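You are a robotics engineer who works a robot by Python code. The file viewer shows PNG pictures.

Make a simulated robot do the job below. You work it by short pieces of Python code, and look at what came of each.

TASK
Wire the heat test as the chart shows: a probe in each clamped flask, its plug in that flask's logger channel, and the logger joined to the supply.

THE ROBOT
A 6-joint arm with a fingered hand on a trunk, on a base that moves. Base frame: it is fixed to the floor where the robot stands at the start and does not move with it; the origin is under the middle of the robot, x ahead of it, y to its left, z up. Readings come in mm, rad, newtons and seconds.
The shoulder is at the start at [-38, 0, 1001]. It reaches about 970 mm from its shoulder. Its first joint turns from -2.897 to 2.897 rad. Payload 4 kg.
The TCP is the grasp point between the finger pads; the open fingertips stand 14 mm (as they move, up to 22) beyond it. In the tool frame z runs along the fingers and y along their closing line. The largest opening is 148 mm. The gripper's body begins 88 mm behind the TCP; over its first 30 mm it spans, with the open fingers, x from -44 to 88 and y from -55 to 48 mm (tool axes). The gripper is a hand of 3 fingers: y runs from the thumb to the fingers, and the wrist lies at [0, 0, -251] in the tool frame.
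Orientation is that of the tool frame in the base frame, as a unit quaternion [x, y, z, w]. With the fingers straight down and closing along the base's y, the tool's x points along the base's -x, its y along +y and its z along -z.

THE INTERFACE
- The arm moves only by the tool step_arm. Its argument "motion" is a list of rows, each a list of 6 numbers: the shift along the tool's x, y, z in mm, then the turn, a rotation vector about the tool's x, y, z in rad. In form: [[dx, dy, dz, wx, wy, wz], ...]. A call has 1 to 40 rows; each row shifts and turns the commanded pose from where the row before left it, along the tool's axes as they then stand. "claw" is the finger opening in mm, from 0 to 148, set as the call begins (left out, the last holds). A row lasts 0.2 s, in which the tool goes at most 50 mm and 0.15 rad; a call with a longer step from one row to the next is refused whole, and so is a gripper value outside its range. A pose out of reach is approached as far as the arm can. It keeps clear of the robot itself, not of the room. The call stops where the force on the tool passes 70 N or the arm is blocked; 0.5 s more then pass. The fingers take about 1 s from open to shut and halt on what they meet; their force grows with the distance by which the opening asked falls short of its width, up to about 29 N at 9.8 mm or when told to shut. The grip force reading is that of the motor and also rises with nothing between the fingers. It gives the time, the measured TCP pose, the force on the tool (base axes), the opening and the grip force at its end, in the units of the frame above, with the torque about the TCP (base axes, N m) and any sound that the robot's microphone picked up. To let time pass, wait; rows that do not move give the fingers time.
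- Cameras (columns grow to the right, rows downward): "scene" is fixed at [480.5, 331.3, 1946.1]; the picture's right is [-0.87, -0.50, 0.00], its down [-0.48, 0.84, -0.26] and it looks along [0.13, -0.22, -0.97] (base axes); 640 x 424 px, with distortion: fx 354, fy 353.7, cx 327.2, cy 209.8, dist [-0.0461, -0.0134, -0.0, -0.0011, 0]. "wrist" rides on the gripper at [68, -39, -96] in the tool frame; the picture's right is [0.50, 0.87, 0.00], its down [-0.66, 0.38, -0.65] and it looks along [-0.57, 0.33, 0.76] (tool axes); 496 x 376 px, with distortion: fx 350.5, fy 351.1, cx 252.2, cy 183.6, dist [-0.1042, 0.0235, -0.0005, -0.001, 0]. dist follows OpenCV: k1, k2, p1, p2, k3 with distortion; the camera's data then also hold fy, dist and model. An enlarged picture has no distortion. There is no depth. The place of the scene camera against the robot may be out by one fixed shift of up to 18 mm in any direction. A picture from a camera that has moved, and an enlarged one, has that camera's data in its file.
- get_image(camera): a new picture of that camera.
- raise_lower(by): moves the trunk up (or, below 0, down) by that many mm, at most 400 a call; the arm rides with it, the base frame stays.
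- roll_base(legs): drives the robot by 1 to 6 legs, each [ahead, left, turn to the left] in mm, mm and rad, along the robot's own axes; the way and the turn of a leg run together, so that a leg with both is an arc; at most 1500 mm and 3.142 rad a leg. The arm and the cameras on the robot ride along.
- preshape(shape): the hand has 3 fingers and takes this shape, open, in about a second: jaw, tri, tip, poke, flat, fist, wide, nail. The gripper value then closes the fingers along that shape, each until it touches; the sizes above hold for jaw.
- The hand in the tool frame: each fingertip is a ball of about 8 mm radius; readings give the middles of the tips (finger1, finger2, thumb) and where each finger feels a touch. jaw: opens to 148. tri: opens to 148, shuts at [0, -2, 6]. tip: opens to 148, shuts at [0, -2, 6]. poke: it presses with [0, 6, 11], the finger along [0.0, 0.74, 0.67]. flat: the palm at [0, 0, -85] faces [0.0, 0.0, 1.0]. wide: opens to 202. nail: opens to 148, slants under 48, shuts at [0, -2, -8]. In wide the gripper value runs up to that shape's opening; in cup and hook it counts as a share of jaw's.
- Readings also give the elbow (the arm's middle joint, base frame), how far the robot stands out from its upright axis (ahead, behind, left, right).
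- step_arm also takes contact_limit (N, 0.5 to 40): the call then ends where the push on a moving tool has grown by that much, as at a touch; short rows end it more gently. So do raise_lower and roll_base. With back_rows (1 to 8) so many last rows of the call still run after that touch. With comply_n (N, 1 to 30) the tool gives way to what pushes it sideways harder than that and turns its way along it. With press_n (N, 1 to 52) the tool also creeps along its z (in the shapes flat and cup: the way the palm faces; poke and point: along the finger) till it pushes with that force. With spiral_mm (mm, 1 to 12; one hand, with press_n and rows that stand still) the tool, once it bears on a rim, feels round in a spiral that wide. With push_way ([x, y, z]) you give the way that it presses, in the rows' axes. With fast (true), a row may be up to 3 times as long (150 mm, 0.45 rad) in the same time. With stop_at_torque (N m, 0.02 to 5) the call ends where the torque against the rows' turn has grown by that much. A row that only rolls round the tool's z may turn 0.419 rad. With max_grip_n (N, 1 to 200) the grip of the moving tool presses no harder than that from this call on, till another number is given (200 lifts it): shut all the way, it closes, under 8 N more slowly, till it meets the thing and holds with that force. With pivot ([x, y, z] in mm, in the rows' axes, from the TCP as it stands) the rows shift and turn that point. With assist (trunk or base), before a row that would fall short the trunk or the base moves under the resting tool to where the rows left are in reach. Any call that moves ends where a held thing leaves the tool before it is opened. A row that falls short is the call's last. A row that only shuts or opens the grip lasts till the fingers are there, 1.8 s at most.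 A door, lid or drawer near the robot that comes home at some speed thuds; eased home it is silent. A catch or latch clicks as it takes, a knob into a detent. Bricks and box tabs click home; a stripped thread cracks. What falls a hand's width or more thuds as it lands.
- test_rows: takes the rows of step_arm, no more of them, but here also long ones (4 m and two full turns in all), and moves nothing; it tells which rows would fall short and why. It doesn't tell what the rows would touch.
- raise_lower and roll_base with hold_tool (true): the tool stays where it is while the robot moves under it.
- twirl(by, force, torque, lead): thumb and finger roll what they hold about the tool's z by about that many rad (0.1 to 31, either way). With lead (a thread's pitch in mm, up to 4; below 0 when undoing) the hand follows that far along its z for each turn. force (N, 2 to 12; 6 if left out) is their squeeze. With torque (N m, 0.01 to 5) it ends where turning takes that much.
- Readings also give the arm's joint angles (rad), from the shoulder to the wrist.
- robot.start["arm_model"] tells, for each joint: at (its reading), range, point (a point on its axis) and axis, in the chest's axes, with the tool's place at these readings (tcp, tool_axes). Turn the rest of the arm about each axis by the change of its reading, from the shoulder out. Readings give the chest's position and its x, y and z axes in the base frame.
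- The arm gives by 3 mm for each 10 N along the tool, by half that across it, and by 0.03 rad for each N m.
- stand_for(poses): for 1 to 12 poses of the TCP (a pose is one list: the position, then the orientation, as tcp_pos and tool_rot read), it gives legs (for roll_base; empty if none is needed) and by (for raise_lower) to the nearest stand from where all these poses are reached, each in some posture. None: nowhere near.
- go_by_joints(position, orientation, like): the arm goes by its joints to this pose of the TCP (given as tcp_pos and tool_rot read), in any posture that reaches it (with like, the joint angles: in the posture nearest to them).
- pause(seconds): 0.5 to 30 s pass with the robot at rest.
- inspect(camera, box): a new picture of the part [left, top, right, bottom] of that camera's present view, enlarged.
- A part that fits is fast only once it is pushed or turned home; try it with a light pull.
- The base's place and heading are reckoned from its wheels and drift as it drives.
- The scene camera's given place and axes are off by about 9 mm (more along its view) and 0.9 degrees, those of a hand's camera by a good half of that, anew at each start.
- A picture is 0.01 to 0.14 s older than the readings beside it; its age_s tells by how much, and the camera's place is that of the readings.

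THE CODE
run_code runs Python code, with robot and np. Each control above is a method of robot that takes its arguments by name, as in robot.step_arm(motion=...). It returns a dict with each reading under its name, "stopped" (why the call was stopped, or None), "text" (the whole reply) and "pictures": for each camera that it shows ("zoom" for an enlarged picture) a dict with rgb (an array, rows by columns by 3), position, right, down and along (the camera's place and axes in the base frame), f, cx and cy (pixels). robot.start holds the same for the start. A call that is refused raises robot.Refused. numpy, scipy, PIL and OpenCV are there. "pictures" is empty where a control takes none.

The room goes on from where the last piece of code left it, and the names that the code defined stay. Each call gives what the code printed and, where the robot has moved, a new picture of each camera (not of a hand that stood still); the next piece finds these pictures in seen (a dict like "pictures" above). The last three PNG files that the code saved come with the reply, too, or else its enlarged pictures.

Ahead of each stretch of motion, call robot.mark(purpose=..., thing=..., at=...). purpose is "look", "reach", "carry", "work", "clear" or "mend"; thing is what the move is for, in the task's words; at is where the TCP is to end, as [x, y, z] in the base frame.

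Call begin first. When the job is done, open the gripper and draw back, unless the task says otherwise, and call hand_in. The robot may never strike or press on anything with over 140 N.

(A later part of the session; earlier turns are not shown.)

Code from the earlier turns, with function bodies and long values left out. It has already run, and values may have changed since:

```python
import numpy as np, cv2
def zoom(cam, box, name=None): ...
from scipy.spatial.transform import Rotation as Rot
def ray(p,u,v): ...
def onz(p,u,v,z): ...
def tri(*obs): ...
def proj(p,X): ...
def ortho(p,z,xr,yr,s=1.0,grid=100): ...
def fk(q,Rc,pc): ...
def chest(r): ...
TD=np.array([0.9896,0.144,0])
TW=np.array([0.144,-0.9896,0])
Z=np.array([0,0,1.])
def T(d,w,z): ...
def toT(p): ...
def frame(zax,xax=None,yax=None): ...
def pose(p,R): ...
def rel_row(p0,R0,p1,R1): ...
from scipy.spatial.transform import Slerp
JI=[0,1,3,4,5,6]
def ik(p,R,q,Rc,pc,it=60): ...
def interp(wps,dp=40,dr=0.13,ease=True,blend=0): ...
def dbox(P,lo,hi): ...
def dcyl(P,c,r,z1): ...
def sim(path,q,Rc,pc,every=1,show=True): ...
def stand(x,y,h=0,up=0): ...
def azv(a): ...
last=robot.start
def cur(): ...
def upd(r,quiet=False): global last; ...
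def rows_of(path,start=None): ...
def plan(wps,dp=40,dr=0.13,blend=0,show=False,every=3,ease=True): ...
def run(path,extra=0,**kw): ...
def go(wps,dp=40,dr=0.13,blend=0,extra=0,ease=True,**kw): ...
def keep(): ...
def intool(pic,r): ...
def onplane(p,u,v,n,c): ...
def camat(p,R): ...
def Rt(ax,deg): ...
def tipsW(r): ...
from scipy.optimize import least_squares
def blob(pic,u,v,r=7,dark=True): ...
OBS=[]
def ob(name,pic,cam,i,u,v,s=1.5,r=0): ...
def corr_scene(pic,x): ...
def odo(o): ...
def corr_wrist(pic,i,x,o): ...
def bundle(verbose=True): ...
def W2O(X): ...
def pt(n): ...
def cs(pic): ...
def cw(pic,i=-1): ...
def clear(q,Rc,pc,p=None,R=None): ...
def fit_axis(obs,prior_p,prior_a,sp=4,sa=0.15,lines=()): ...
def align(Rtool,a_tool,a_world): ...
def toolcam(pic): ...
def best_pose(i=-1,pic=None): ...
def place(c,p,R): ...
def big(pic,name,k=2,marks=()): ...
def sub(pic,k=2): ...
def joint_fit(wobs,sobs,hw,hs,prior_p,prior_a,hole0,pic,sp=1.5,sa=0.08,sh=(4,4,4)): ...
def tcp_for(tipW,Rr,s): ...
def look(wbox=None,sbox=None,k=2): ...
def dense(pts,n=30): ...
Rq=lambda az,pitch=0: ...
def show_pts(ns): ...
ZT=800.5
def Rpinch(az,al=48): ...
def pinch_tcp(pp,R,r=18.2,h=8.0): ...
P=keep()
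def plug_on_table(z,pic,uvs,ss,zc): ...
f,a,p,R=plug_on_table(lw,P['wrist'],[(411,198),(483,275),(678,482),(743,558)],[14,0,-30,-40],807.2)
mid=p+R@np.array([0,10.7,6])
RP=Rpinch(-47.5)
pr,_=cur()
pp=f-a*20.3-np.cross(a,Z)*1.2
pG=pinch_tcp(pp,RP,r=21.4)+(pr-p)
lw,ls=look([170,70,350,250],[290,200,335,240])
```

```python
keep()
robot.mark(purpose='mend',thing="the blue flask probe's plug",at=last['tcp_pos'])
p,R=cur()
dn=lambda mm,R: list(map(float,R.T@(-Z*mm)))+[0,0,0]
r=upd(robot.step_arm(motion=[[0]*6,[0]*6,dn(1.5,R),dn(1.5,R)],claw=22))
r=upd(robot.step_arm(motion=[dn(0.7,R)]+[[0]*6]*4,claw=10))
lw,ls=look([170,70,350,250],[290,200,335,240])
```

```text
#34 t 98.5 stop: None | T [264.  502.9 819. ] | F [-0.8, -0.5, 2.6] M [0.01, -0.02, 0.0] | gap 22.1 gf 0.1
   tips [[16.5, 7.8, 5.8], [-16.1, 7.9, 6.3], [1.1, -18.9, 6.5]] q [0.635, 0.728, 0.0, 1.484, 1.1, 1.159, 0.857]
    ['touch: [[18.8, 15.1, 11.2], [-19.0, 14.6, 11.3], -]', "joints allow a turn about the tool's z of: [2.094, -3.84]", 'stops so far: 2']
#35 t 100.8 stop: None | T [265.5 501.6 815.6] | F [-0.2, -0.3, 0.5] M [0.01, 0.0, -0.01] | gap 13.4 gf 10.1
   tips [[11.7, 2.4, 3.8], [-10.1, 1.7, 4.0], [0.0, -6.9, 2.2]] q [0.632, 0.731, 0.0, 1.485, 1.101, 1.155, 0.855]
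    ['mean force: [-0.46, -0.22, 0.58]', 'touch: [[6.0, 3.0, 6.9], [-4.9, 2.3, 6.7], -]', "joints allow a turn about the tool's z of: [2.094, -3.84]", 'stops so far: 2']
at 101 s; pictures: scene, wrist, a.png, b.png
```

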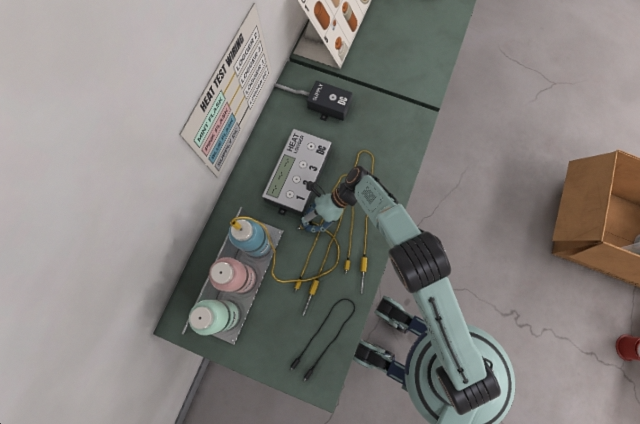

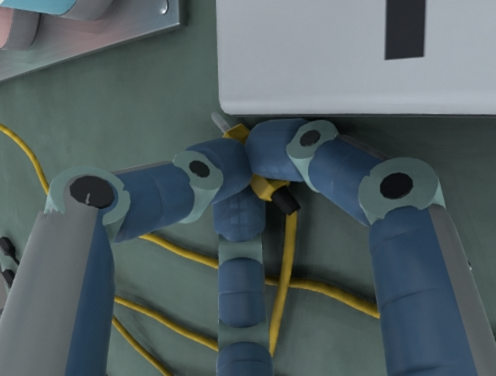

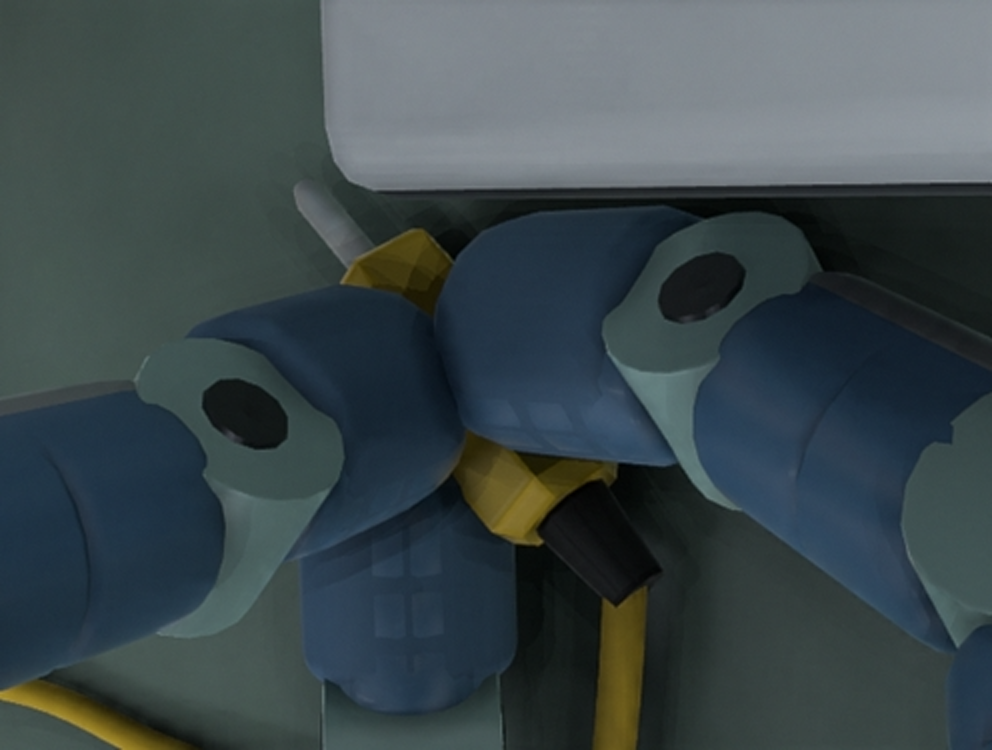

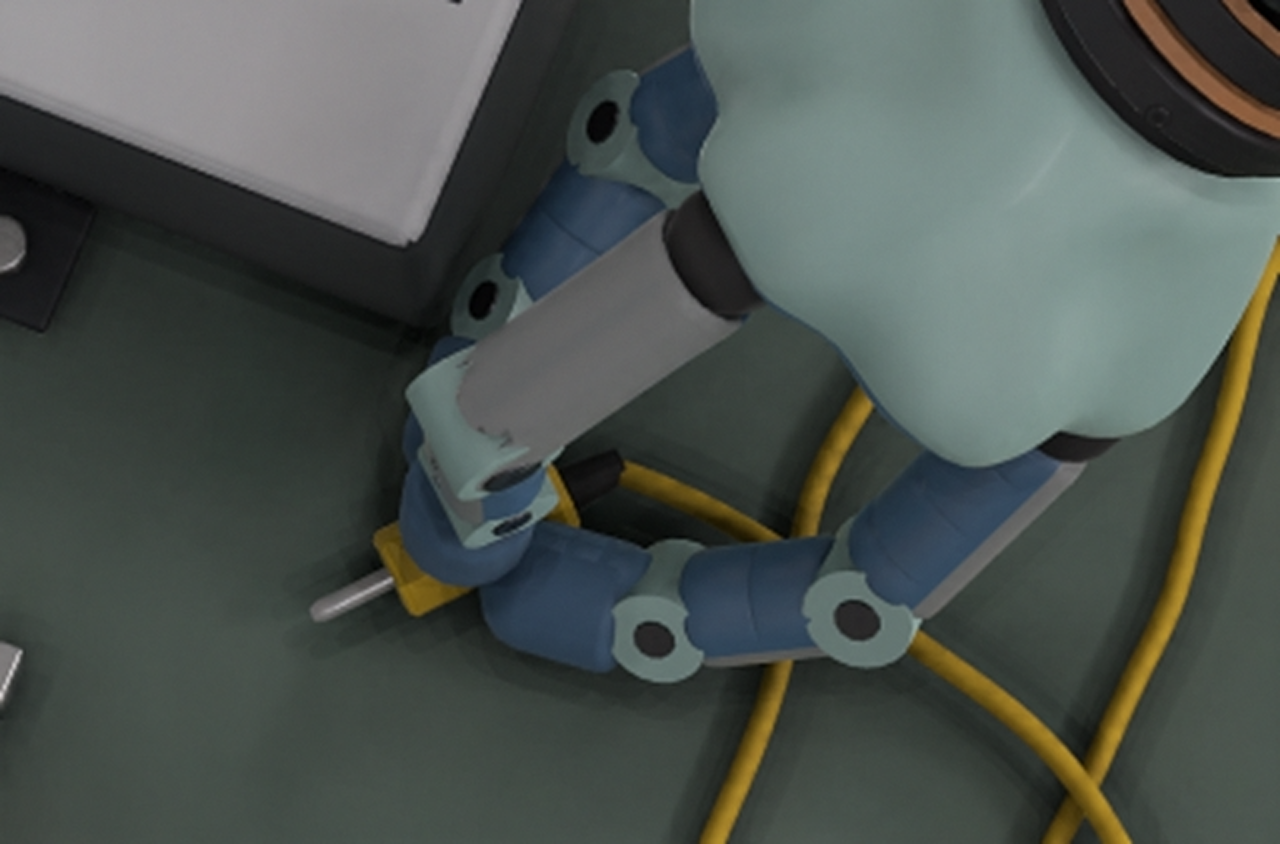

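```python
keep()
p,R=cur()
robot.mark(purpose='carry',thing="the blue flask probe's plug, to logger channel 1",at=[float(v) for v in pt('ch1')+Z*22])
r=go([(p+Z*22-TD*2,R)],dp=6)
lw,ls=look([170,70,350,250],[290,200,335,240])
```

```text
rows 5 worst (5, 'knuckle', 'table', 0) max dq [0.   0.01 0.   0.   0.01 0.01]
#36 t 102.3 stop: None | T [263.2 500.7 836.4] | F [-0.9, -0.3, 0.0] M [0.05, -0.03, -0.01] | gap 14.1 gf 11.3
   tips [[10.6, 1.9, 3.6], [-10.1, 1.7, 4.0], [0.0, -6.9, 2.2]] q [0.637, 0.693, 0.0, 1.489, 1.086, 1.175, 0.887]
    ['touch: [[6.3, 4.6, 7.2], [-5.3, 2.8, 7.2], -]', "joints allow a turn about the tool's z of: [2.094, -3.84]", 'stops so far: 2']
at 102 s; pictures: scene, wrist, a.png, b.png
```

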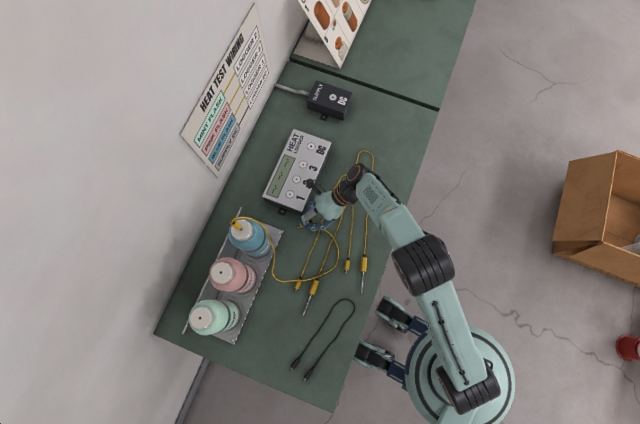

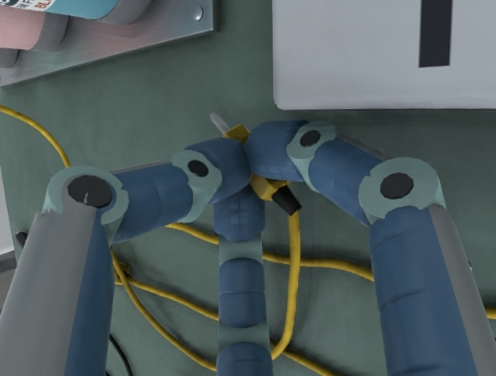

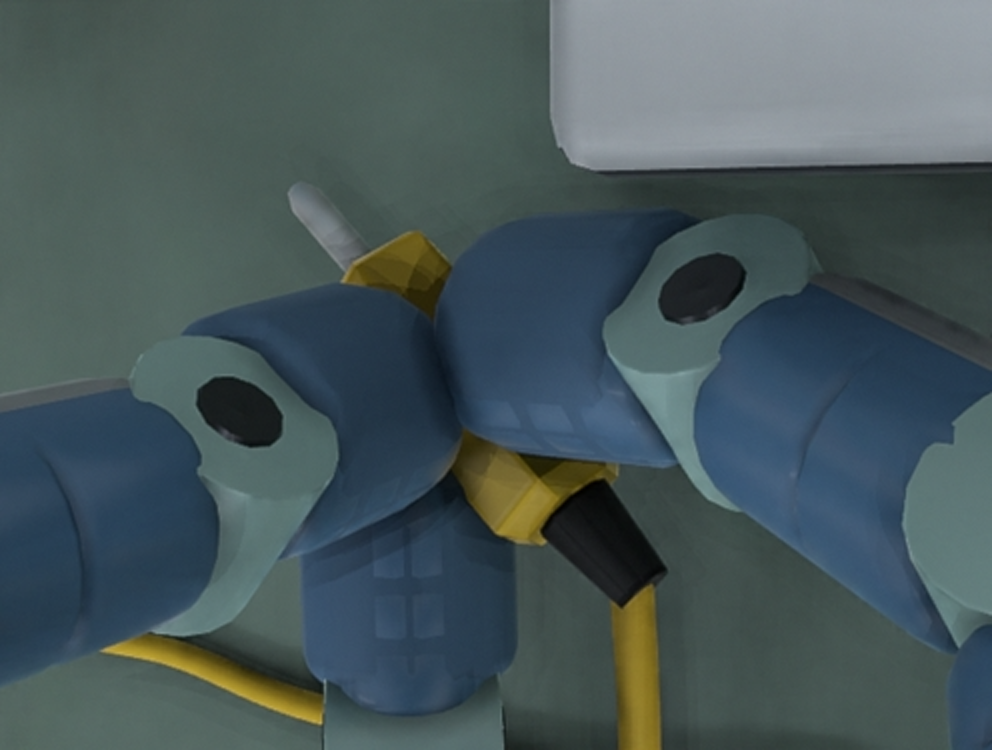

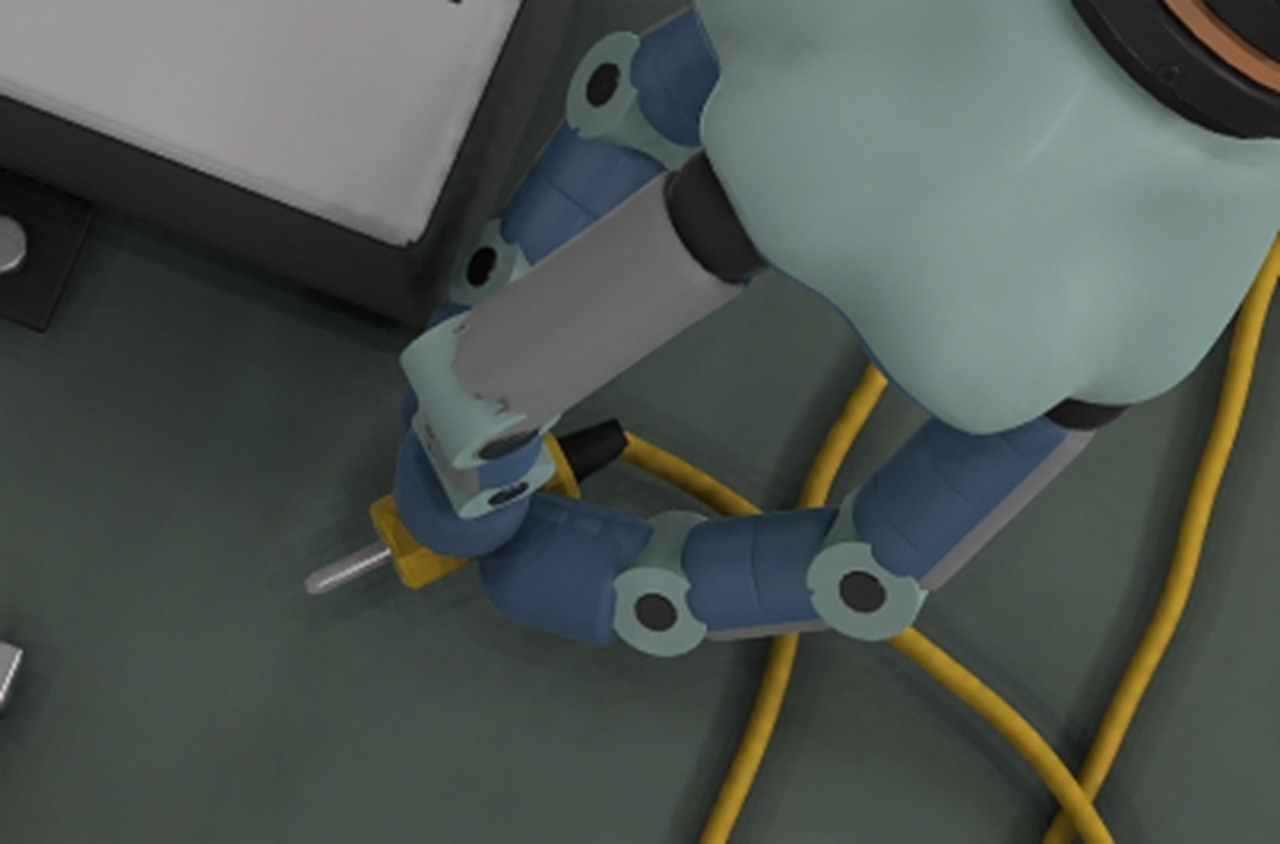

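```python
P=keep()
def held_fit(wobs,sobs,prior_p,prior_a,pic,sp=(1,3,3),sa=0.1):
    p,R=best_pose(-1,pic)
    def res(x):
        a=x[3:6]/np.linalg.norm(x[3:6]);b=x[6:9];r=[]
        for z,s,u,v,sg in wobs: r+=list((proj(toolcam(z),x[:3]+a*s)[0]-[u,v])/sg)
        for z,s,u,v,sg in sobs: r+=list((proj(cs(z),p+R@(x[:3]+a*s)+b)[0]-[u,v])/sg)
        return np.r_[r,(x[:3]-prior_p)/sp,(a-prior_a)/sa,(np.linalg.norm(x[3:6])-1)*10,b/1.5]
    s=least_squares(res,np.r_[prior_p,prior_a,0,0,0]);x=s.x;a=x[3:6]/np.linalg.norm(x[3:6])
    sd=np.sqrt(np.diag(np.linalg.inv(s.jac.T@s.jac)))
    print('front',x[:3],'+-',sd[:3],'axis',a.round(3).tolist(),'+-',sd[3:6].round(3).tolist(),'alpha',np.degrees(np.arctan2(a[2],-a[1])).round(1),'bias',x[6:],'res',s.fun[:2*(len(wobs)+len(sobs))].round(1))
    return x[:3],a
a0=np.array([0,-np.cos(.84),np.sin(.84)])
pf,pa=held_fit([(lw,14,298,192,4),(lw,-39.5,645,590,5),(lw,-29.5,577,510,5)],[(ls,14,311,587,3),(ls,0,393,543,4),(ls,-39.5,623,435,3)],np.array([0.3,5,7])+a0*18,a0,P['wrist'])
print('pinch line along the plug',(np.array([0.3,1.8,3.8])-pf)@pa,'thumb',(np.array([0,-6.9,2.2])-pf)@pa)
def Rins(az,al=48):
    a=azv(az);al=np.radians(al)
    return frame(a*np.cos(al)-Z*np.sin(al),yax=a*np.sin(al)+Z*np.cos(al))
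RI=align(Rins(20),pa,-Z)
hov=tcp_for(pt('ch1')+Z*16,RI,14)
p,R=cur()
Rm=Slerp([0,1],Rot.from_matrix([R,RI]))(0.25).as_matrix()
path=plan([(p+Z*60-TD*8,R),(T(275,535,975),Rm),(hov+Z*45,RI),(hov,RI)],dp=28,dr=0.12,blend=2,show=True,every=2)
print(robot.test_rows(motion=rows_of(path))['text'])
```

```text
front [ 0.46 -6.48 22.01] +- [0.56 0.42 0.81] axis [-0.003, -0.699, 0.716] +- [0.009, 0.071, 0.073] alpha 45.7 bias [ 0.26 -1.02  0.04] res [-0.1 -0.3  0.5  0.5 -0.3 -0.1 -0.5  0.1 -0.2  0.9  0.6 -0.6]
pinch line along the plug -18.808758686216787 thumb -13.874996056411598
0 [261. 501. 850.] [0.64 0.67 1.5  1.08 1.19 0.9 ] (9, 'knuckle', 'logger')  
2 [260. 506. 895.] [0.65 0.59 1.47 1.01 1.22 0.93] (31, 'knuckle', 'logger')  
4 [264. 516. 931.] [0.64 0.55 1.39 0.91 1.25 0.9 ] (70, 'knuckle', 'logger')  
6 [272. 528. 957.] [0.62 0.52 1.31 0.8  1.25 0.82] (102, 'knuckle', 'logger')  
8 [279. 536. 970.] [0.6  0.5  1.27 0.7  1.21 0.7 ] (109, 'knuckle', 'logger')  
10 [287. 541. 970.] [0.56 0.47 1.28 0.63 1.12 0.56] (106, 'knuckle', 'logger')  
12 [295. 545. 966.] [0.53 0.45 1.33 0.56 1.   0.4 ] (102, 'knuckle', 'logger')  
14 [303. 549. 963.] [0.5  0.42 1.39 0.51 0.87 0.24] (94, 'cam', 'blue')  
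16 [311. 553. 959.] [0.47 0.39 1.46 0.49 0.72 0.06] (83, 'cam', 'blue')  
18 [319. 557. 956.] [ 0.45  0.37  1.53  0.5   0.56 -0.16] (76, 'cam', 'blue')  
20 [327. 561. 952.] [ 0.43  0.36  1.6   0.59  0.41 -0.45] (74, 'knuckle', 'logger')  
22 [333. 564. 937.] [ 0.42  0.37  1.66  0.85  0.28 -0.86] (55, 'knuckle', 'logger')  
24 [335. 565. 910.] [ 0.42  0.41  1.7   1.21  0.22 -1.3 ] (26, 'knuckle', 'logger')  
25 [335. 565. 903.] [ 0.42  0.42  1.7   1.28  0.21 -1.36] (19, 'knuckle', 'logger')  
rows 26 worst (9, 'knuckle', 'logger', 0) max dq [0.02 0.04 0.05 0.23 0.08 0.29]
every row is in reach
fingertips at the last pose, as now bent (base frame): [[728.0, 97.0, 904.0], [725.0, 77.0, 903.0], [719.0, 88.0, 899.0]]
at 102 s; pictures: scene, wrist
```

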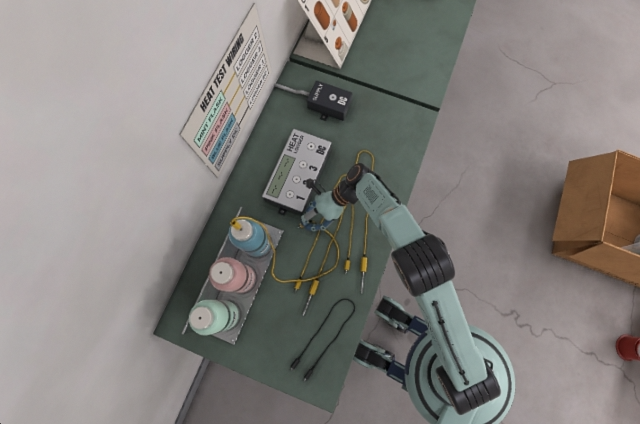

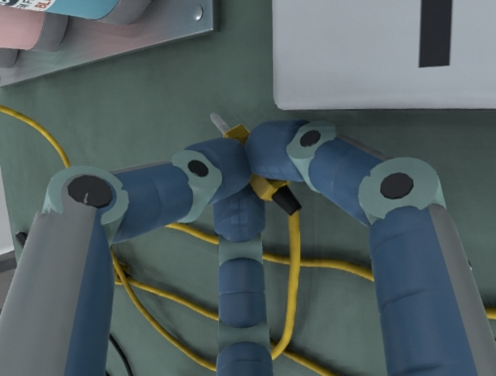

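```python
for xo in (8,10):
    dip=onplane(toolcam(lw),240,412,[1,0,0],xo);pip=onplane(toolcam(P['wrist']),90,191,[1,0,0],xo)
    print(dip,pip,'heights over the front face',-(dip-pf)@pa,-(pip-pf)@pa)
RI=align(Rins(-5),pa,-Z)
hov=tcp_for(pt('ch1')+Z*16,RI,14)
Rm=Slerp([0,1],Rot.from_matrix([R,RI]))(0.25).as_matrix()
path=plan([(p+Z*60-TD*8,R),(T(275,535,975),Rm),(hov+Z*45,RI),(hov,RI)],dp=28,dr=0.125,blend=2,show=True,every=3)
r=run(path)
lw,ls=look([150,50,330,230],[270,175,325,225])
```

```text
[  8.   -20.5  -14.33] [  8.   -44.75 -37.35] heights over the front face 16.218656515589576 15.75330057659845
[ 10.   -21.1  -16.88] [ 10.   -44.58 -39.17] heights over the front face 17.634698431336492 17.183988773681303
0 [261. 501. 850.] [0.64 0.67 1.5  1.08 1.19 0.9 ] (9, 'knuckle', 'logger')  
3 [261. 510. 914.] [0.65 0.57 1.44 0.98 1.25 0.88] (50, 'knuckle', 'logger')  
6 [271. 527. 956.] [0.65 0.54 1.31 0.87 1.28 0.7 ] (98, 'knuckle', 'logger')  
9 [282. 539. 972.] [0.62 0.52 1.26 0.78 1.24 0.44] (103, 'knuckle', 'logger')  
12 [293. 546. 967.] [0.59 0.5  1.29 0.74 1.12 0.12] (96, 'knuckle', 'logger')  
15 [304. 552. 962.] [ 0.57  0.47  1.35  0.74  0.99 -0.24] (96, 'knuckle', 'logger')  
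18 [315. 558. 957.] [ 0.56  0.45  1.41  0.81  0.85 -0.65] (87, 'knuckle', 'logger')  
21 [327. 565. 952.] [ 0.56  0.45  1.48  0.95  0.74 -1.13] (72, 'knuckle', 'logger')  
24 [335. 569. 927.] [ 0.56  0.49  1.53  1.14  0.67 -1.59] (42, 'knuckle', 'logger')  
26 [335. 569. 903.] [ 0.55  0.52  1.55  1.2   0.65 -1.66] (19, 'knuckle', 'logger')  
rows 27 worst (9, 'knuckle', 'logger', 0) max dq [0.01 0.04 0.05 0.07 0.05 0.17]
#37 t 107.4 stop: stopped in row 23: the held thing left the tool; the commanded pose is now the measured one | T [323.7 564.4 953.1] | F [0.3, 0.0, 0.5] M [0.02, 0.01, -0.01] | gap 9.8 gf 0.0
   tips [[11.7, 6.8, 6.0], [-11.5, 8.4, 7.1], [0.5, -13.4, 6.0]] q [0.557, 0.443, 0.0, 1.473, 0.913, 0.745, -1.04]
    ["joints allow a turn about the tool's z of: [4.014, -1.92]", 'stops so far: 2', 'stopped in row 23: the held thing left the tool; the commanded pose is now the measured one']
at 108 s; pictures: scene, wrist, a.png, b.png
```

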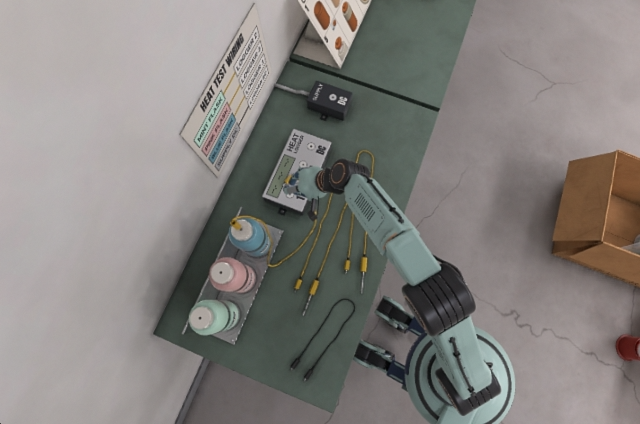

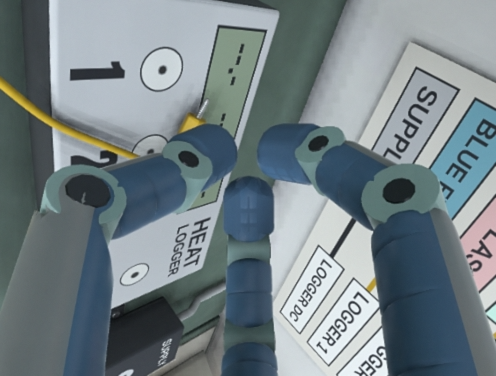

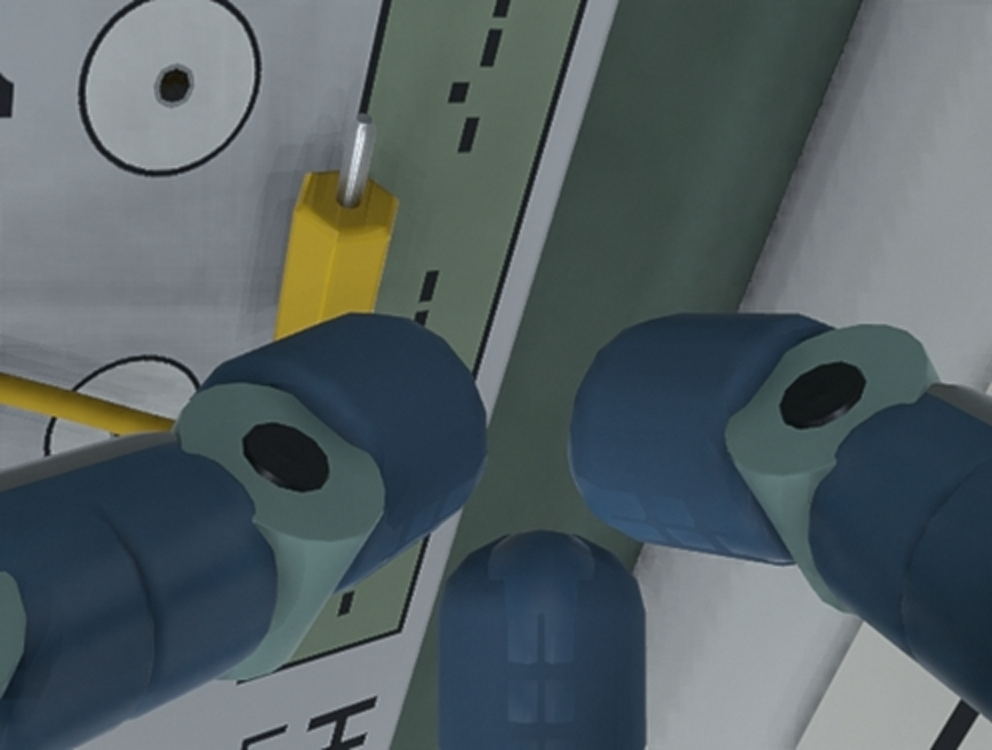

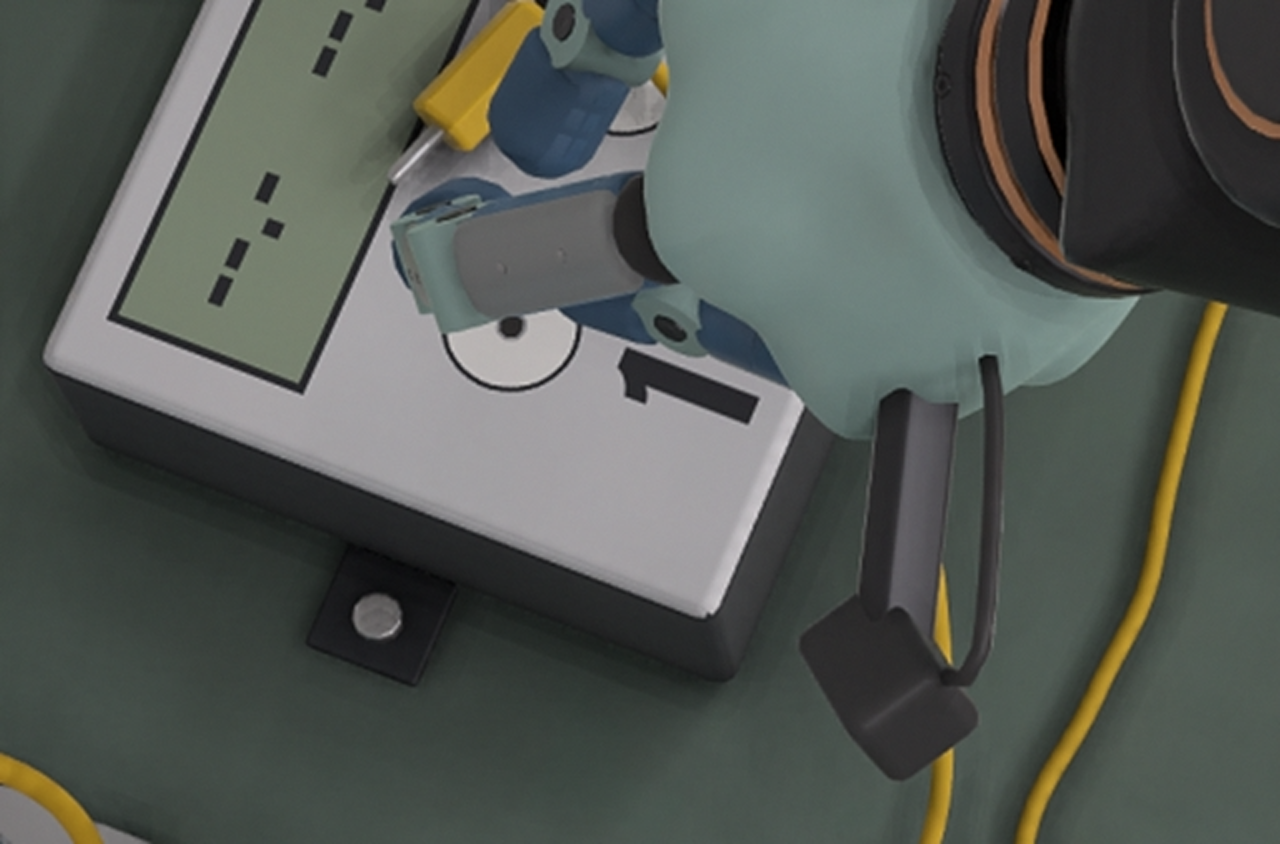

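```python
P=keep()
cW=place(toolcam(lw),*best_pose(-1,P['wrist']));cS=cs(ls)
print('plug C tip',*[toT(x) if i==0 else x for i,x in enumerate(tri((cW,365,118),(cS,393,180)))],'front',toT(tri((cW,348,203),(cS,445,127))[0]))
ob('ch1',lw,'w',37,174,85,2,14);ob('ch1',ls,'s',37,511,326,2,16)
bundle(False);show_pts(['ch1','ch2','ch3','pink','mint'])
zB=zoom('scene',[285,245,380,325]);big(zB,'a.png');zB=sub(zB)
zM=zoom('scene',[215,140,390,310]);big(zM,'b.png')
```

```text
plug C tip [379.57 581.32 850.03] [6.5, 6.5] front [373.77 592.65 855.98]
rms 0.6694843973754628 scene [-1.58 -0.12 -9.22] [-0.04 -0.13  0.64] wrist [3.73 0.24 0.64] [-0.62  0.04  0.33] +- [0.56 0.59 0.67] odo [[ 9.85  1.13  0.94]
 [12.2   9.84  1.94]]
  outlier ch1 s 37 [ 5.04 -0.18]
ch1 [346.4 570.  852.6]
ch2 [343.8 624.6 852.7]
ch3 [342.7 679.6 852.7]
pink [ 392.7  269.5 1035.5]
mint [ 395.7  150.1 1035.5]
5.23 times; it has an f, cx and cy of its own (422, 640, 3) 1850.6 291.6 -184.2
2.46 times; it has an f, cx and cy of its own (422, 640, 3) 872.2 381.3 173.2
at 108 s; pictures: a.png, b.png
```

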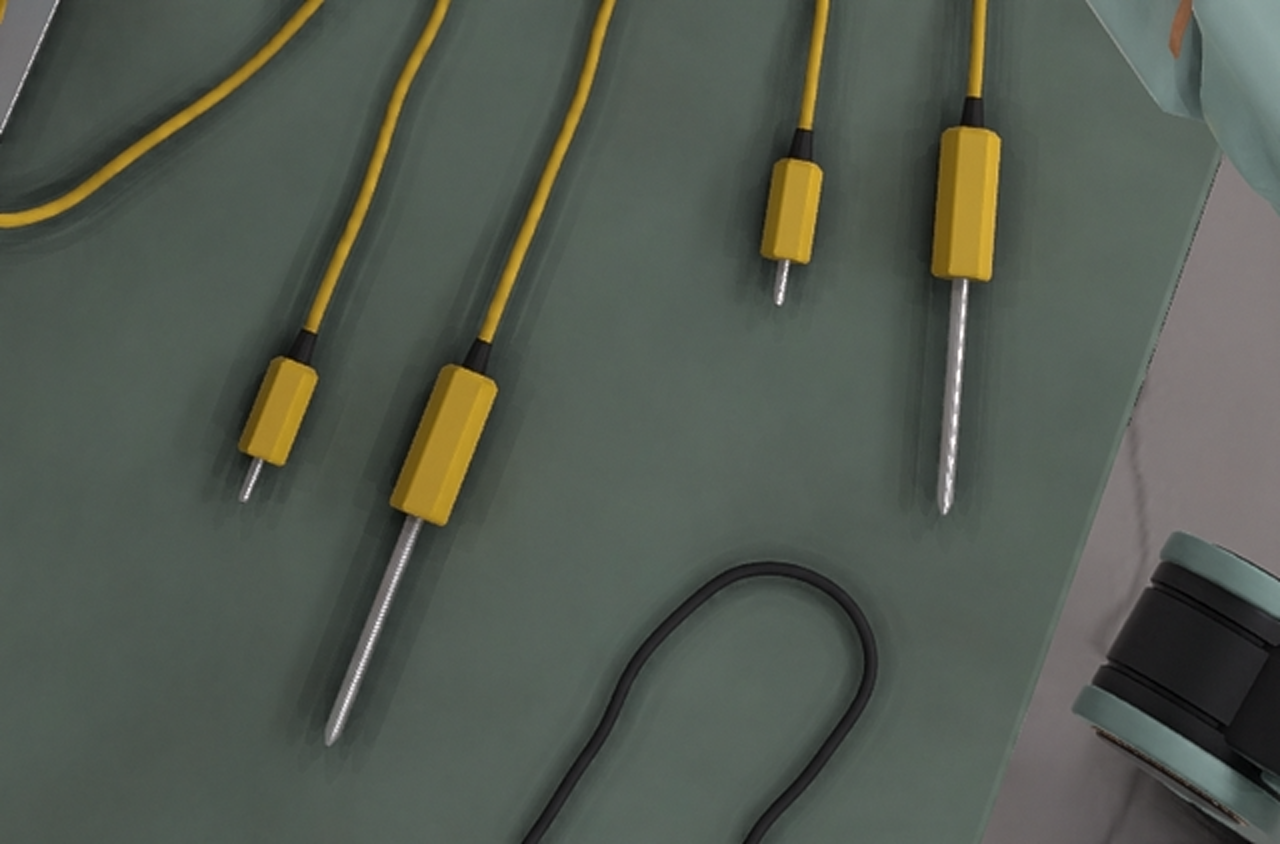

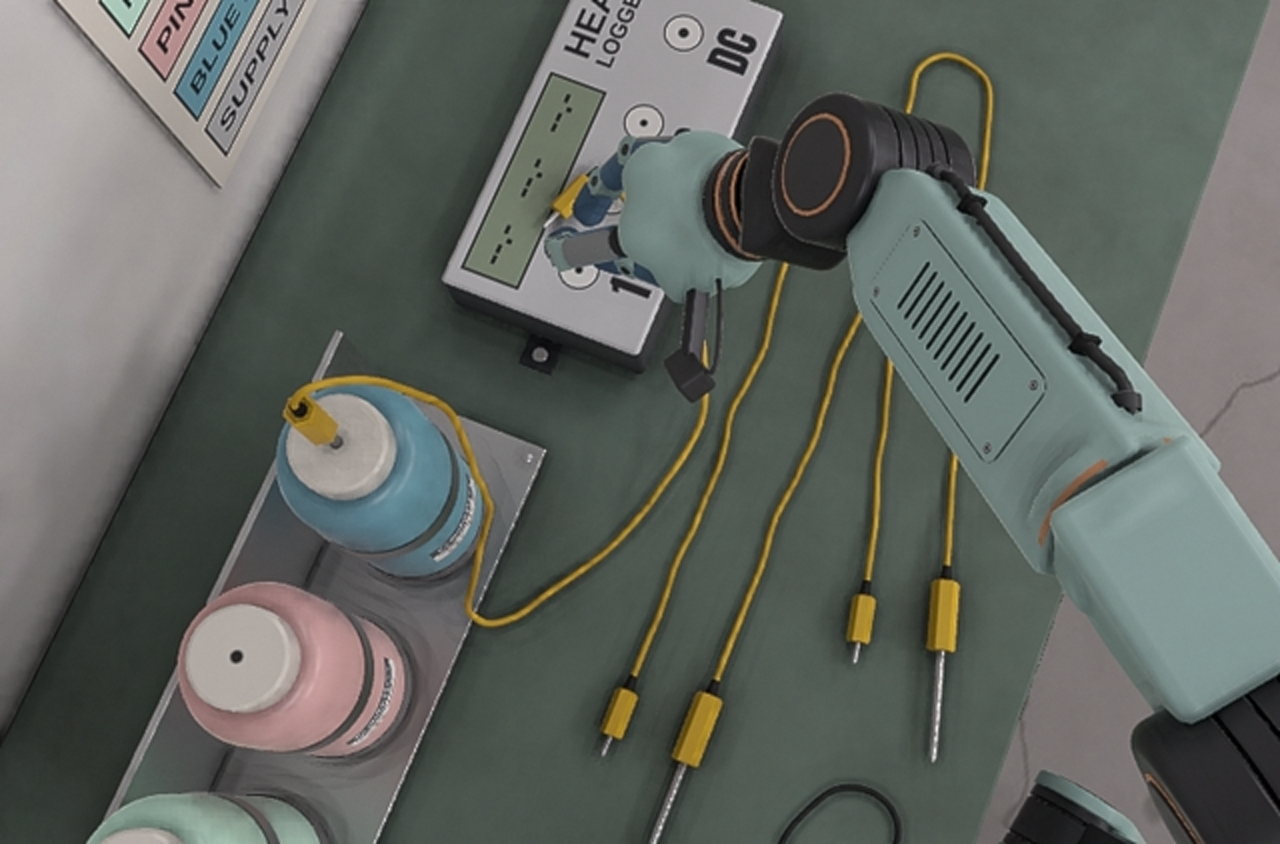

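```python
OBS[:]=[o for o in OBS if o[3]!=37]
bundle(False)
lw0=lw
lw,ls=look([100,30,280,310],[270,165,325,215])
print(lw0['position'],lw['position'],P['wrist']['position'],last['tcp_pos'])
cW=place(toolcam(lw),*best_pose(-1,lw))
print(proj(cW,[pt('ch1'),pt('ch2'),pt('DC')]),proj(cs(ls),[pt('ch1')]),proj(cs(ls),tipsW(last)))
```

```text
rms 0.5742254273206673 scene [-1.56 -0.12 -8.26] [-0.02 -0.13  0.67] wrist [ 2.95 -0.51  0.58] [-0.64  0.04  0.22] +- [0.65 0.61 0.67] odo [[10.18  0.96  1.  ]
 [13.28  8.77  1.83]]
[ 622.   141.8 1019.2] [ 621.9  142.  1019.3] [ 621.9  142.  1019.3] [711.6, 87.1, 953.1]
[[426.75 115.11]
 [396.89 330.64]
 [354.24 652.64]] [[509.18 491.48]] [[477.15 406.91]
 [537.13 302.58]
 [588.77 435.58]]
at 108 s; pictures: a.png, b.png
```

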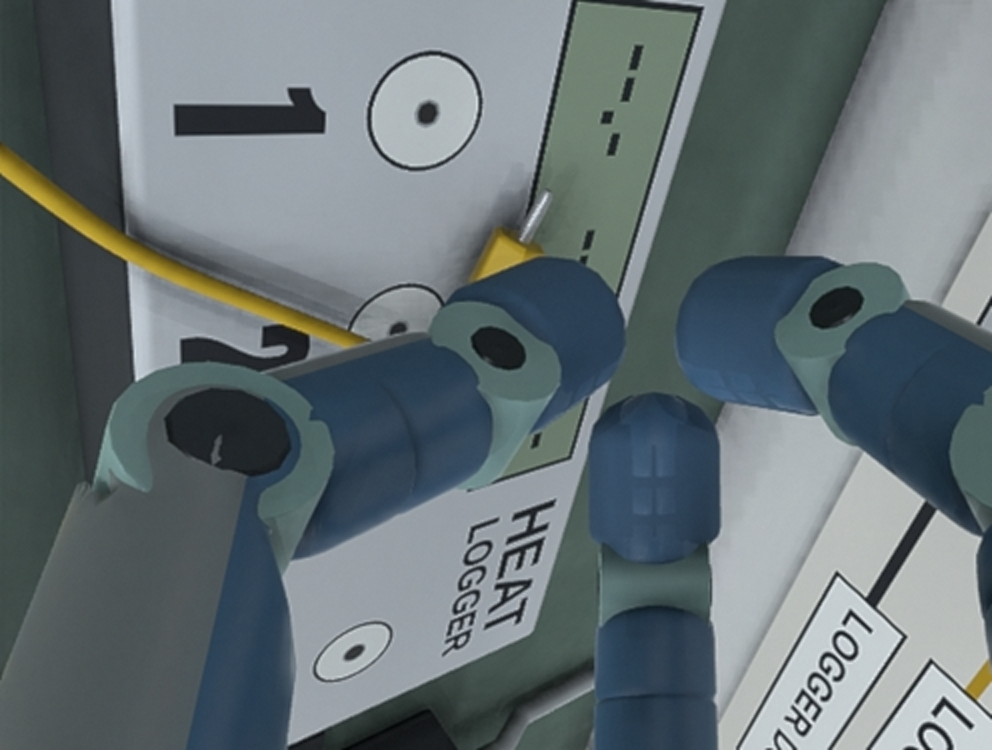

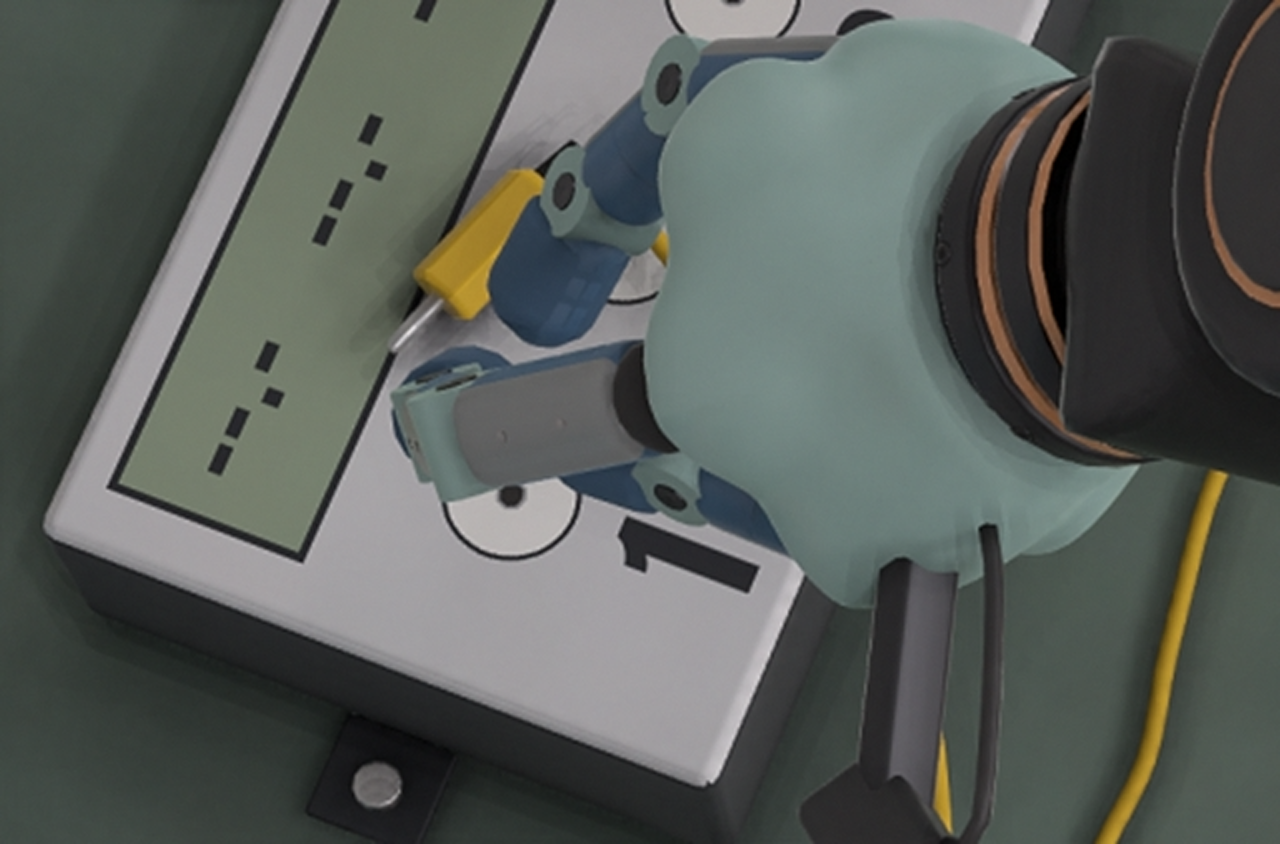

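```python
for n,u,v in [('ch1',427,112),('DC',353,653)]: ob(n,lw,'w',37,u,v,1.5,12)
ob('ch1',ls,'s',37,511,495,2,16)
bundle(False)
def lying(z,uvs,ss,zc):
    c=cs(z);X=np.array([onz(c,u,v,zc) for u,v in uvs]);ss=np.array(ss,float)
    co=np.linalg.lstsq(np.stack([np.ones(len(ss)),ss],1),X,rcond=None)[0];a=co[1]/np.linalg.norm(co[1]);f=(X-np.outer(ss,a)).mean(0)
    print('front',toT(f),'az',np.degrees(np.arctan2(a@TW,a@TD)).round(1),'scale',np.linalg.norm(co[1]).round(3));return f,a
fB,aB=lying(zB,[(328,744),(418,513),(470,374)],[70,0,-45],808.2)
fA,aA=lying(zB,[(944,514),(962,279),(971,128)],[70,0,-45],808.2)
def az_of(a): return np.degrees(np.arctan2(a@TW,a@TD))
def jaw_pose(f,a,L=45,dyaw=0,y=-6.0):
    R=frame(-Z,xax=azv(az_of(-a)+dyaw));c=f-a*L/2
    return np.array([c[0],c[1],ZT+14])-R@np.array([0,y,0]),R
for nm,f,a in(('B',fB,aB),('A',fA,aA)):
    for dy in (0,-6):
        pg,Rg=jaw_pose(f,a,dyaw=dy);q,e=ik(pg,Rg,[0.2,0.4,0,1.8,0,0.8,2.8],*chest(last));print(nm,dy,toT(pg),q[JI])
```

```text
Traceback (most recent call last):
  File "code70", line 2, in <module>
    for n,u,v in [('ch1',427,112),('DC',353,653)]: ob(n,lw,'w',37,u,v,1.5,12)
                                                   ~~^^^^^^^^^^^^^^^^^^^^^^^^
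  File "code18", line 14, in ob
    if r: u,v=blob(pic,u,v,r)
              ~~~~^^^^^^^^^^^
  File "code18", line 7, in blob
    hi=np.percentile(g[m],80);lo=g[m].min()
IndexError: index -1 is out of bounds for axis 0 with size 0
at 108 s; pictures: none, as the robot has not moved
```

```python
def sub(pic,k=2):
    q=dict(pic);q['f']=pic['f']*k;q['cx']=(pic['cx']+.5)*k-.5;q['cy']=(pic['cy']+.5)*k-.5
    if 'fy' in pic: q['fy']=pic['fy']*k
    q['rgb']=cv2.resize(pic['rgb'],None,fx=k,fy=k,interpolation=cv2.INTER_CUBIC)
    return q
OBS[:]=[o for o in OBS if o[3]!=37]
for n,u,v in [('ch1',427,112),('DC',353,653)]: ob(n,lw,'w',37,u,v,1.5)
ob('ch1',ls,'s',37,511,495,2)
bundle(False)
def lying(z,uvs,ss,zc):
    c=cs(z);X=np.array([onz(c,u,v,zc) for u,v in uvs]);ss=np.array(ss,float)
    co=np.linalg.lstsq(np.stack([np.ones(len(ss)),ss],1),X,rcond=None)[0];a=co[1]/np.linalg.norm(co[1]);f=(X-np.outer(ss,a)).mean(0)
    print('front',toT(f),'az',np.degrees(np.arctan2(a@TW,a@TD)).round(1),'scale',np.linalg.norm(co[1]).round(3));return f,a
fB,aB=lying(zB,[(328,744),(418,513),(470,374)],[70,0,-45],808.2)
fA,aA=lying(zB,[(944,514),(962,279),(971,128)],[70,0,-45],808.2)
def az_of(a): return np.degrees(np.arctan2(a@TW,a@TD))
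def jaw_pose(f,a,L=45,dyaw=0,y=-6.0):
    R=frame(-Z,xax=azv(az_of(-a)+dyaw));c=f-a*L/2
    return np.array([c[0],c[1],ZT+14])-R@np.array([0,y,0]),R
for nm,f,a in(('B',fB,aB),('A',fA,aA)):
    for dy in (0,-6):
        pg,Rg=jaw_pose(f,a,dyaw=dy);q,e=ik(pg,Rg,[0.2,0.4,0,1.8,0,0.8,2.8],*chest(last));print(nm,dy,toT(pg),q[JI])
```

```text
rms 0.5720980158253657 scene [-1.63 -0.32 -8.53] [-0.02 -0.12  0.67] wrist [ 3.12 -0.5   0.62] [-0.64  0.03  0.21] +- [0.54 0.53 0.67] odo [[ 9.73  0.93  0.99]
 [12.56  9.02  1.88]]
front [171.03 300.67 808.2 ] az -89.3 scale 0.991
front [ 41.89 422.89 808.2 ] az -104.8 scale 0.999
B 0 [164.77 323.1  814.5 ] [0.06 0.29 1.99 0.02 0.67 2.94]
B -6 [164.8  323.73 814.5 ] [0.06 0.29 1.99 0.02 0.67 2.83]
A 0 [ 41.82 446.18 814.5 ] [0.46 0.18 2.22 0.16 0.57 2.15]
A -6 [ 42.02 446.78 814.5 ] [0.46 0.18 2.21 0.16 0.57 2.04]
at 108 s; pictures: none, as the robot has not moved
```

```python
SH=np.array([7.,-11,0])
pg,Rg=jaw_pose(fB,aB,dyaw=-4)
p,R=cur()
path=plan([(T(255,465,950),frame(-Z+0.3*TD,xax=azv(0))),(pg+Z*75,Rg),(pg+Z*24,Rg)],dp=35,dr=0.145,blend=1.5,show=True,every=3)
robot.mark(purpose='reach',thing='probe for the mint flask',at=[float(v) for v in pg])
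r=run(path,claw=46)
lw,=look([130,30,350,290])
print(proj(place(toolcam(lw),*best_pose(-1,lw)),[fB+aB*70,fB,fB-aB*45]))
```

```text
0 [320. 559. 953.] [ 0.54  0.42  1.5   0.89  0.72 -0.95] (77, 'knuckle', 'logger')  
3 [299. 529. 952.] [ 0.47  0.33  1.6   0.65  0.65 -0.32] (89, 'knuckle', 'blue')  
6 [278. 499. 951.] [0.4  0.28 1.63 0.41 0.69 0.33] (74, 'cam', 'blue')  
9 [257. 468. 949.] [0.35 0.25 1.64 0.27 0.79 0.88] (63, 'cam', 'blue')  
12 [233. 431. 936.] [0.27 0.21 1.73 0.14 0.79 1.44] (56, 'cam', 'blue')  
15 [209. 392. 919.] [0.18 0.18 1.82 0.03 0.8  2.01] (62, 'cam', 'blue')  
18 [184. 354. 902.] [ 0.1   0.16  1.88 -0.    0.84  2.52] (83, 'cam', 'blue')  
21 [165. 324. 866.] [0.06 0.2  1.95 0.02 0.8  2.86] (74, 'knuckle', 'table')  
23 [165. 324. 838.] [0.06 0.25 1.97 0.02 0.73 2.87] (46, 'knuckle', 'table')  
rows 24 worst (46, 'knuckle', 'table', 23) max dq [0.03 0.03 0.04 0.09 0.05 0.22]
#38 t 113.4 stop: None | T [163.8 323.2 839.3] | F [-0.8, -0.1, -0.1] M [-0.02, 0.01, 0.0] | gap 44.3 gf 0.1
   tips [[27.2, 15.0, 5.8], [-27.1, 14.7, 5.6], [-0.4, -30.8, 5.8]] q [0.059, 0.244, 0.0, 1.972, 0.012, 0.73, 2.869]
    ["joints allow a turn about the tool's z of: [0.0, -5.76]", 'stops so far: 2']
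[[228.54 615.17]
 [398.33 382.13]
 [557.74 163.34]]
at 113 s; pictures: scene, wrist, a.png
```

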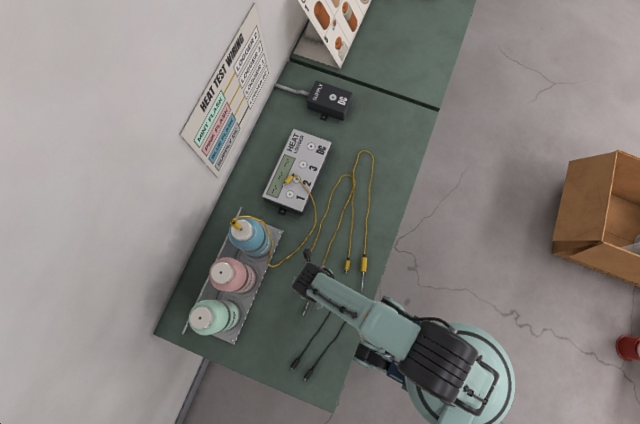

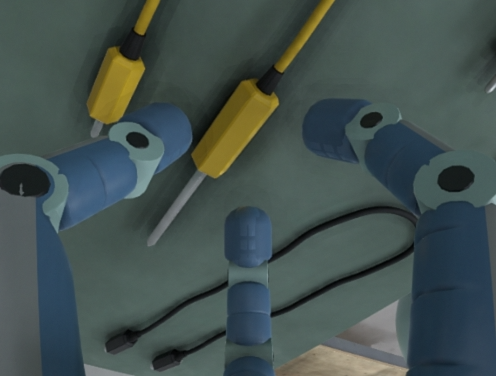

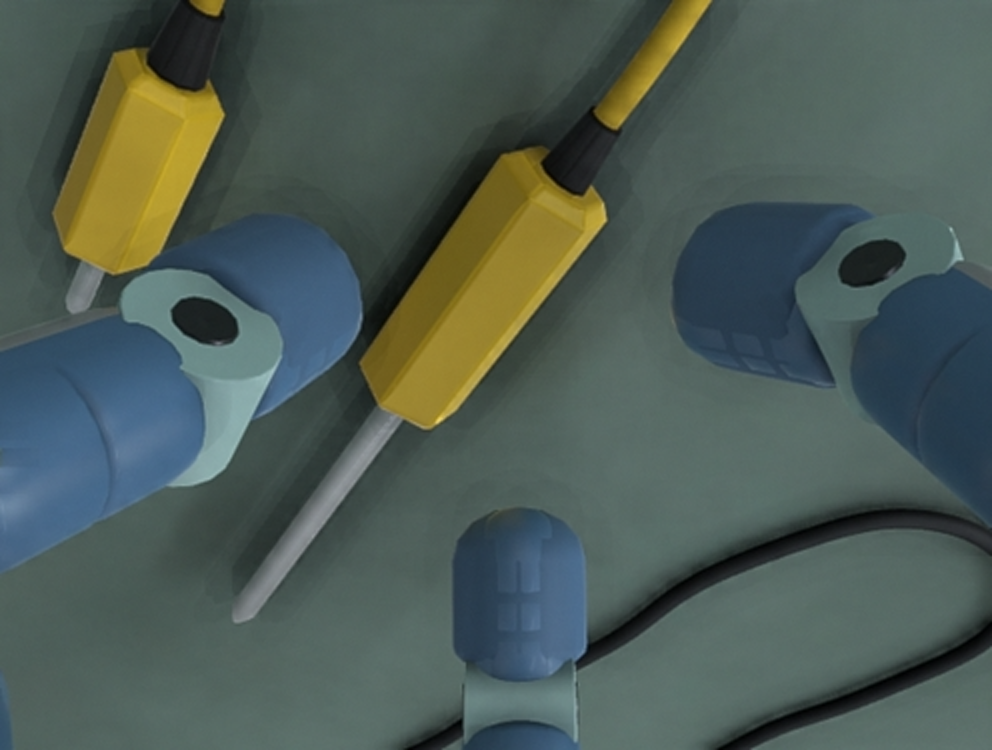

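```python
P=keep()
f,a,p,R=plug_on_table(lw,lw,[(238,620),(408,388),(567,172)],[70,0,-45],808.2)
pg,Rg=jaw_pose(f,a,dyaw=-4,y=-6.5);pg=pg+(cur()[0]-p)
r=go([(pg+Z*10,Rg),(pg-Z*4,Rg)],dp=4,ease=False,contact_limit=3)
r=upd(robot.step_arm(motion=[[0]*6]*4,claw=0,max_grip_n=10))
lw,=look([130,70,330,290])
```

```text
front [169.12 300.31 808.2 ] az -89.5 scale 1.001 res [0.12 0.12 0.02]
rows 8 worst (17, 'knuckle', 'table', 7) max dq [0.   0.01 0.   0.   0.01 0.  ]
#39 t 115.5 stop: stopped in row 8: the force on the tool changed by as much as was asked; the commanded pose now lies on the row's line, as far along as the tool got | T [163.4 322.3 815.8] | F [-0.1, -0.7, 0.1] M [0.01, -0.02, 0.03] | gap 45.4 gf 0.0
   tips [[27.2, 15.0, 5.8], [-26.6, 16.3, 5.8], [-0.4, -30.8, 5.8]] q [0.056, 0.288, 0.0, 1.99, 0.012, 0.668, 2.869]
    ["joints allow a turn about the tool's z of: [0.175, -5.76]", 'stops so far: 2', "stopped in row 8: the force on the tool changed by as much as was asked; the commanded pose now lies on the row's line, as far along as the tool got"]
#40 t 117.4 stop: None | T [164.3 321.9 816.7] | F [-0.7, 0.0, 3.3] M [0.02, -0.05, -0.03] | gap 11.7 gf 4.5
   tips [[7.9, 5.7, 6.6], [-7.6, 5.8, 7.0], [-0.1, -23.6, 7.2]] q [0.056, 0.286, 0.0, 1.99, 0.012, 0.668, 2.869]
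    ['mean force: [-0.16, -0.03, 1.15]', 'touch: [[7.9, 0.9, 11.0], [-7.9, 1.6, 9.9], [0.4, -18.1, 9.0]]', "joints allow a turn about the tool's z of: [0.175, -5.76]", 'stops so far: 2']
at 117 s; pictures: scene, wrist, a.png
```

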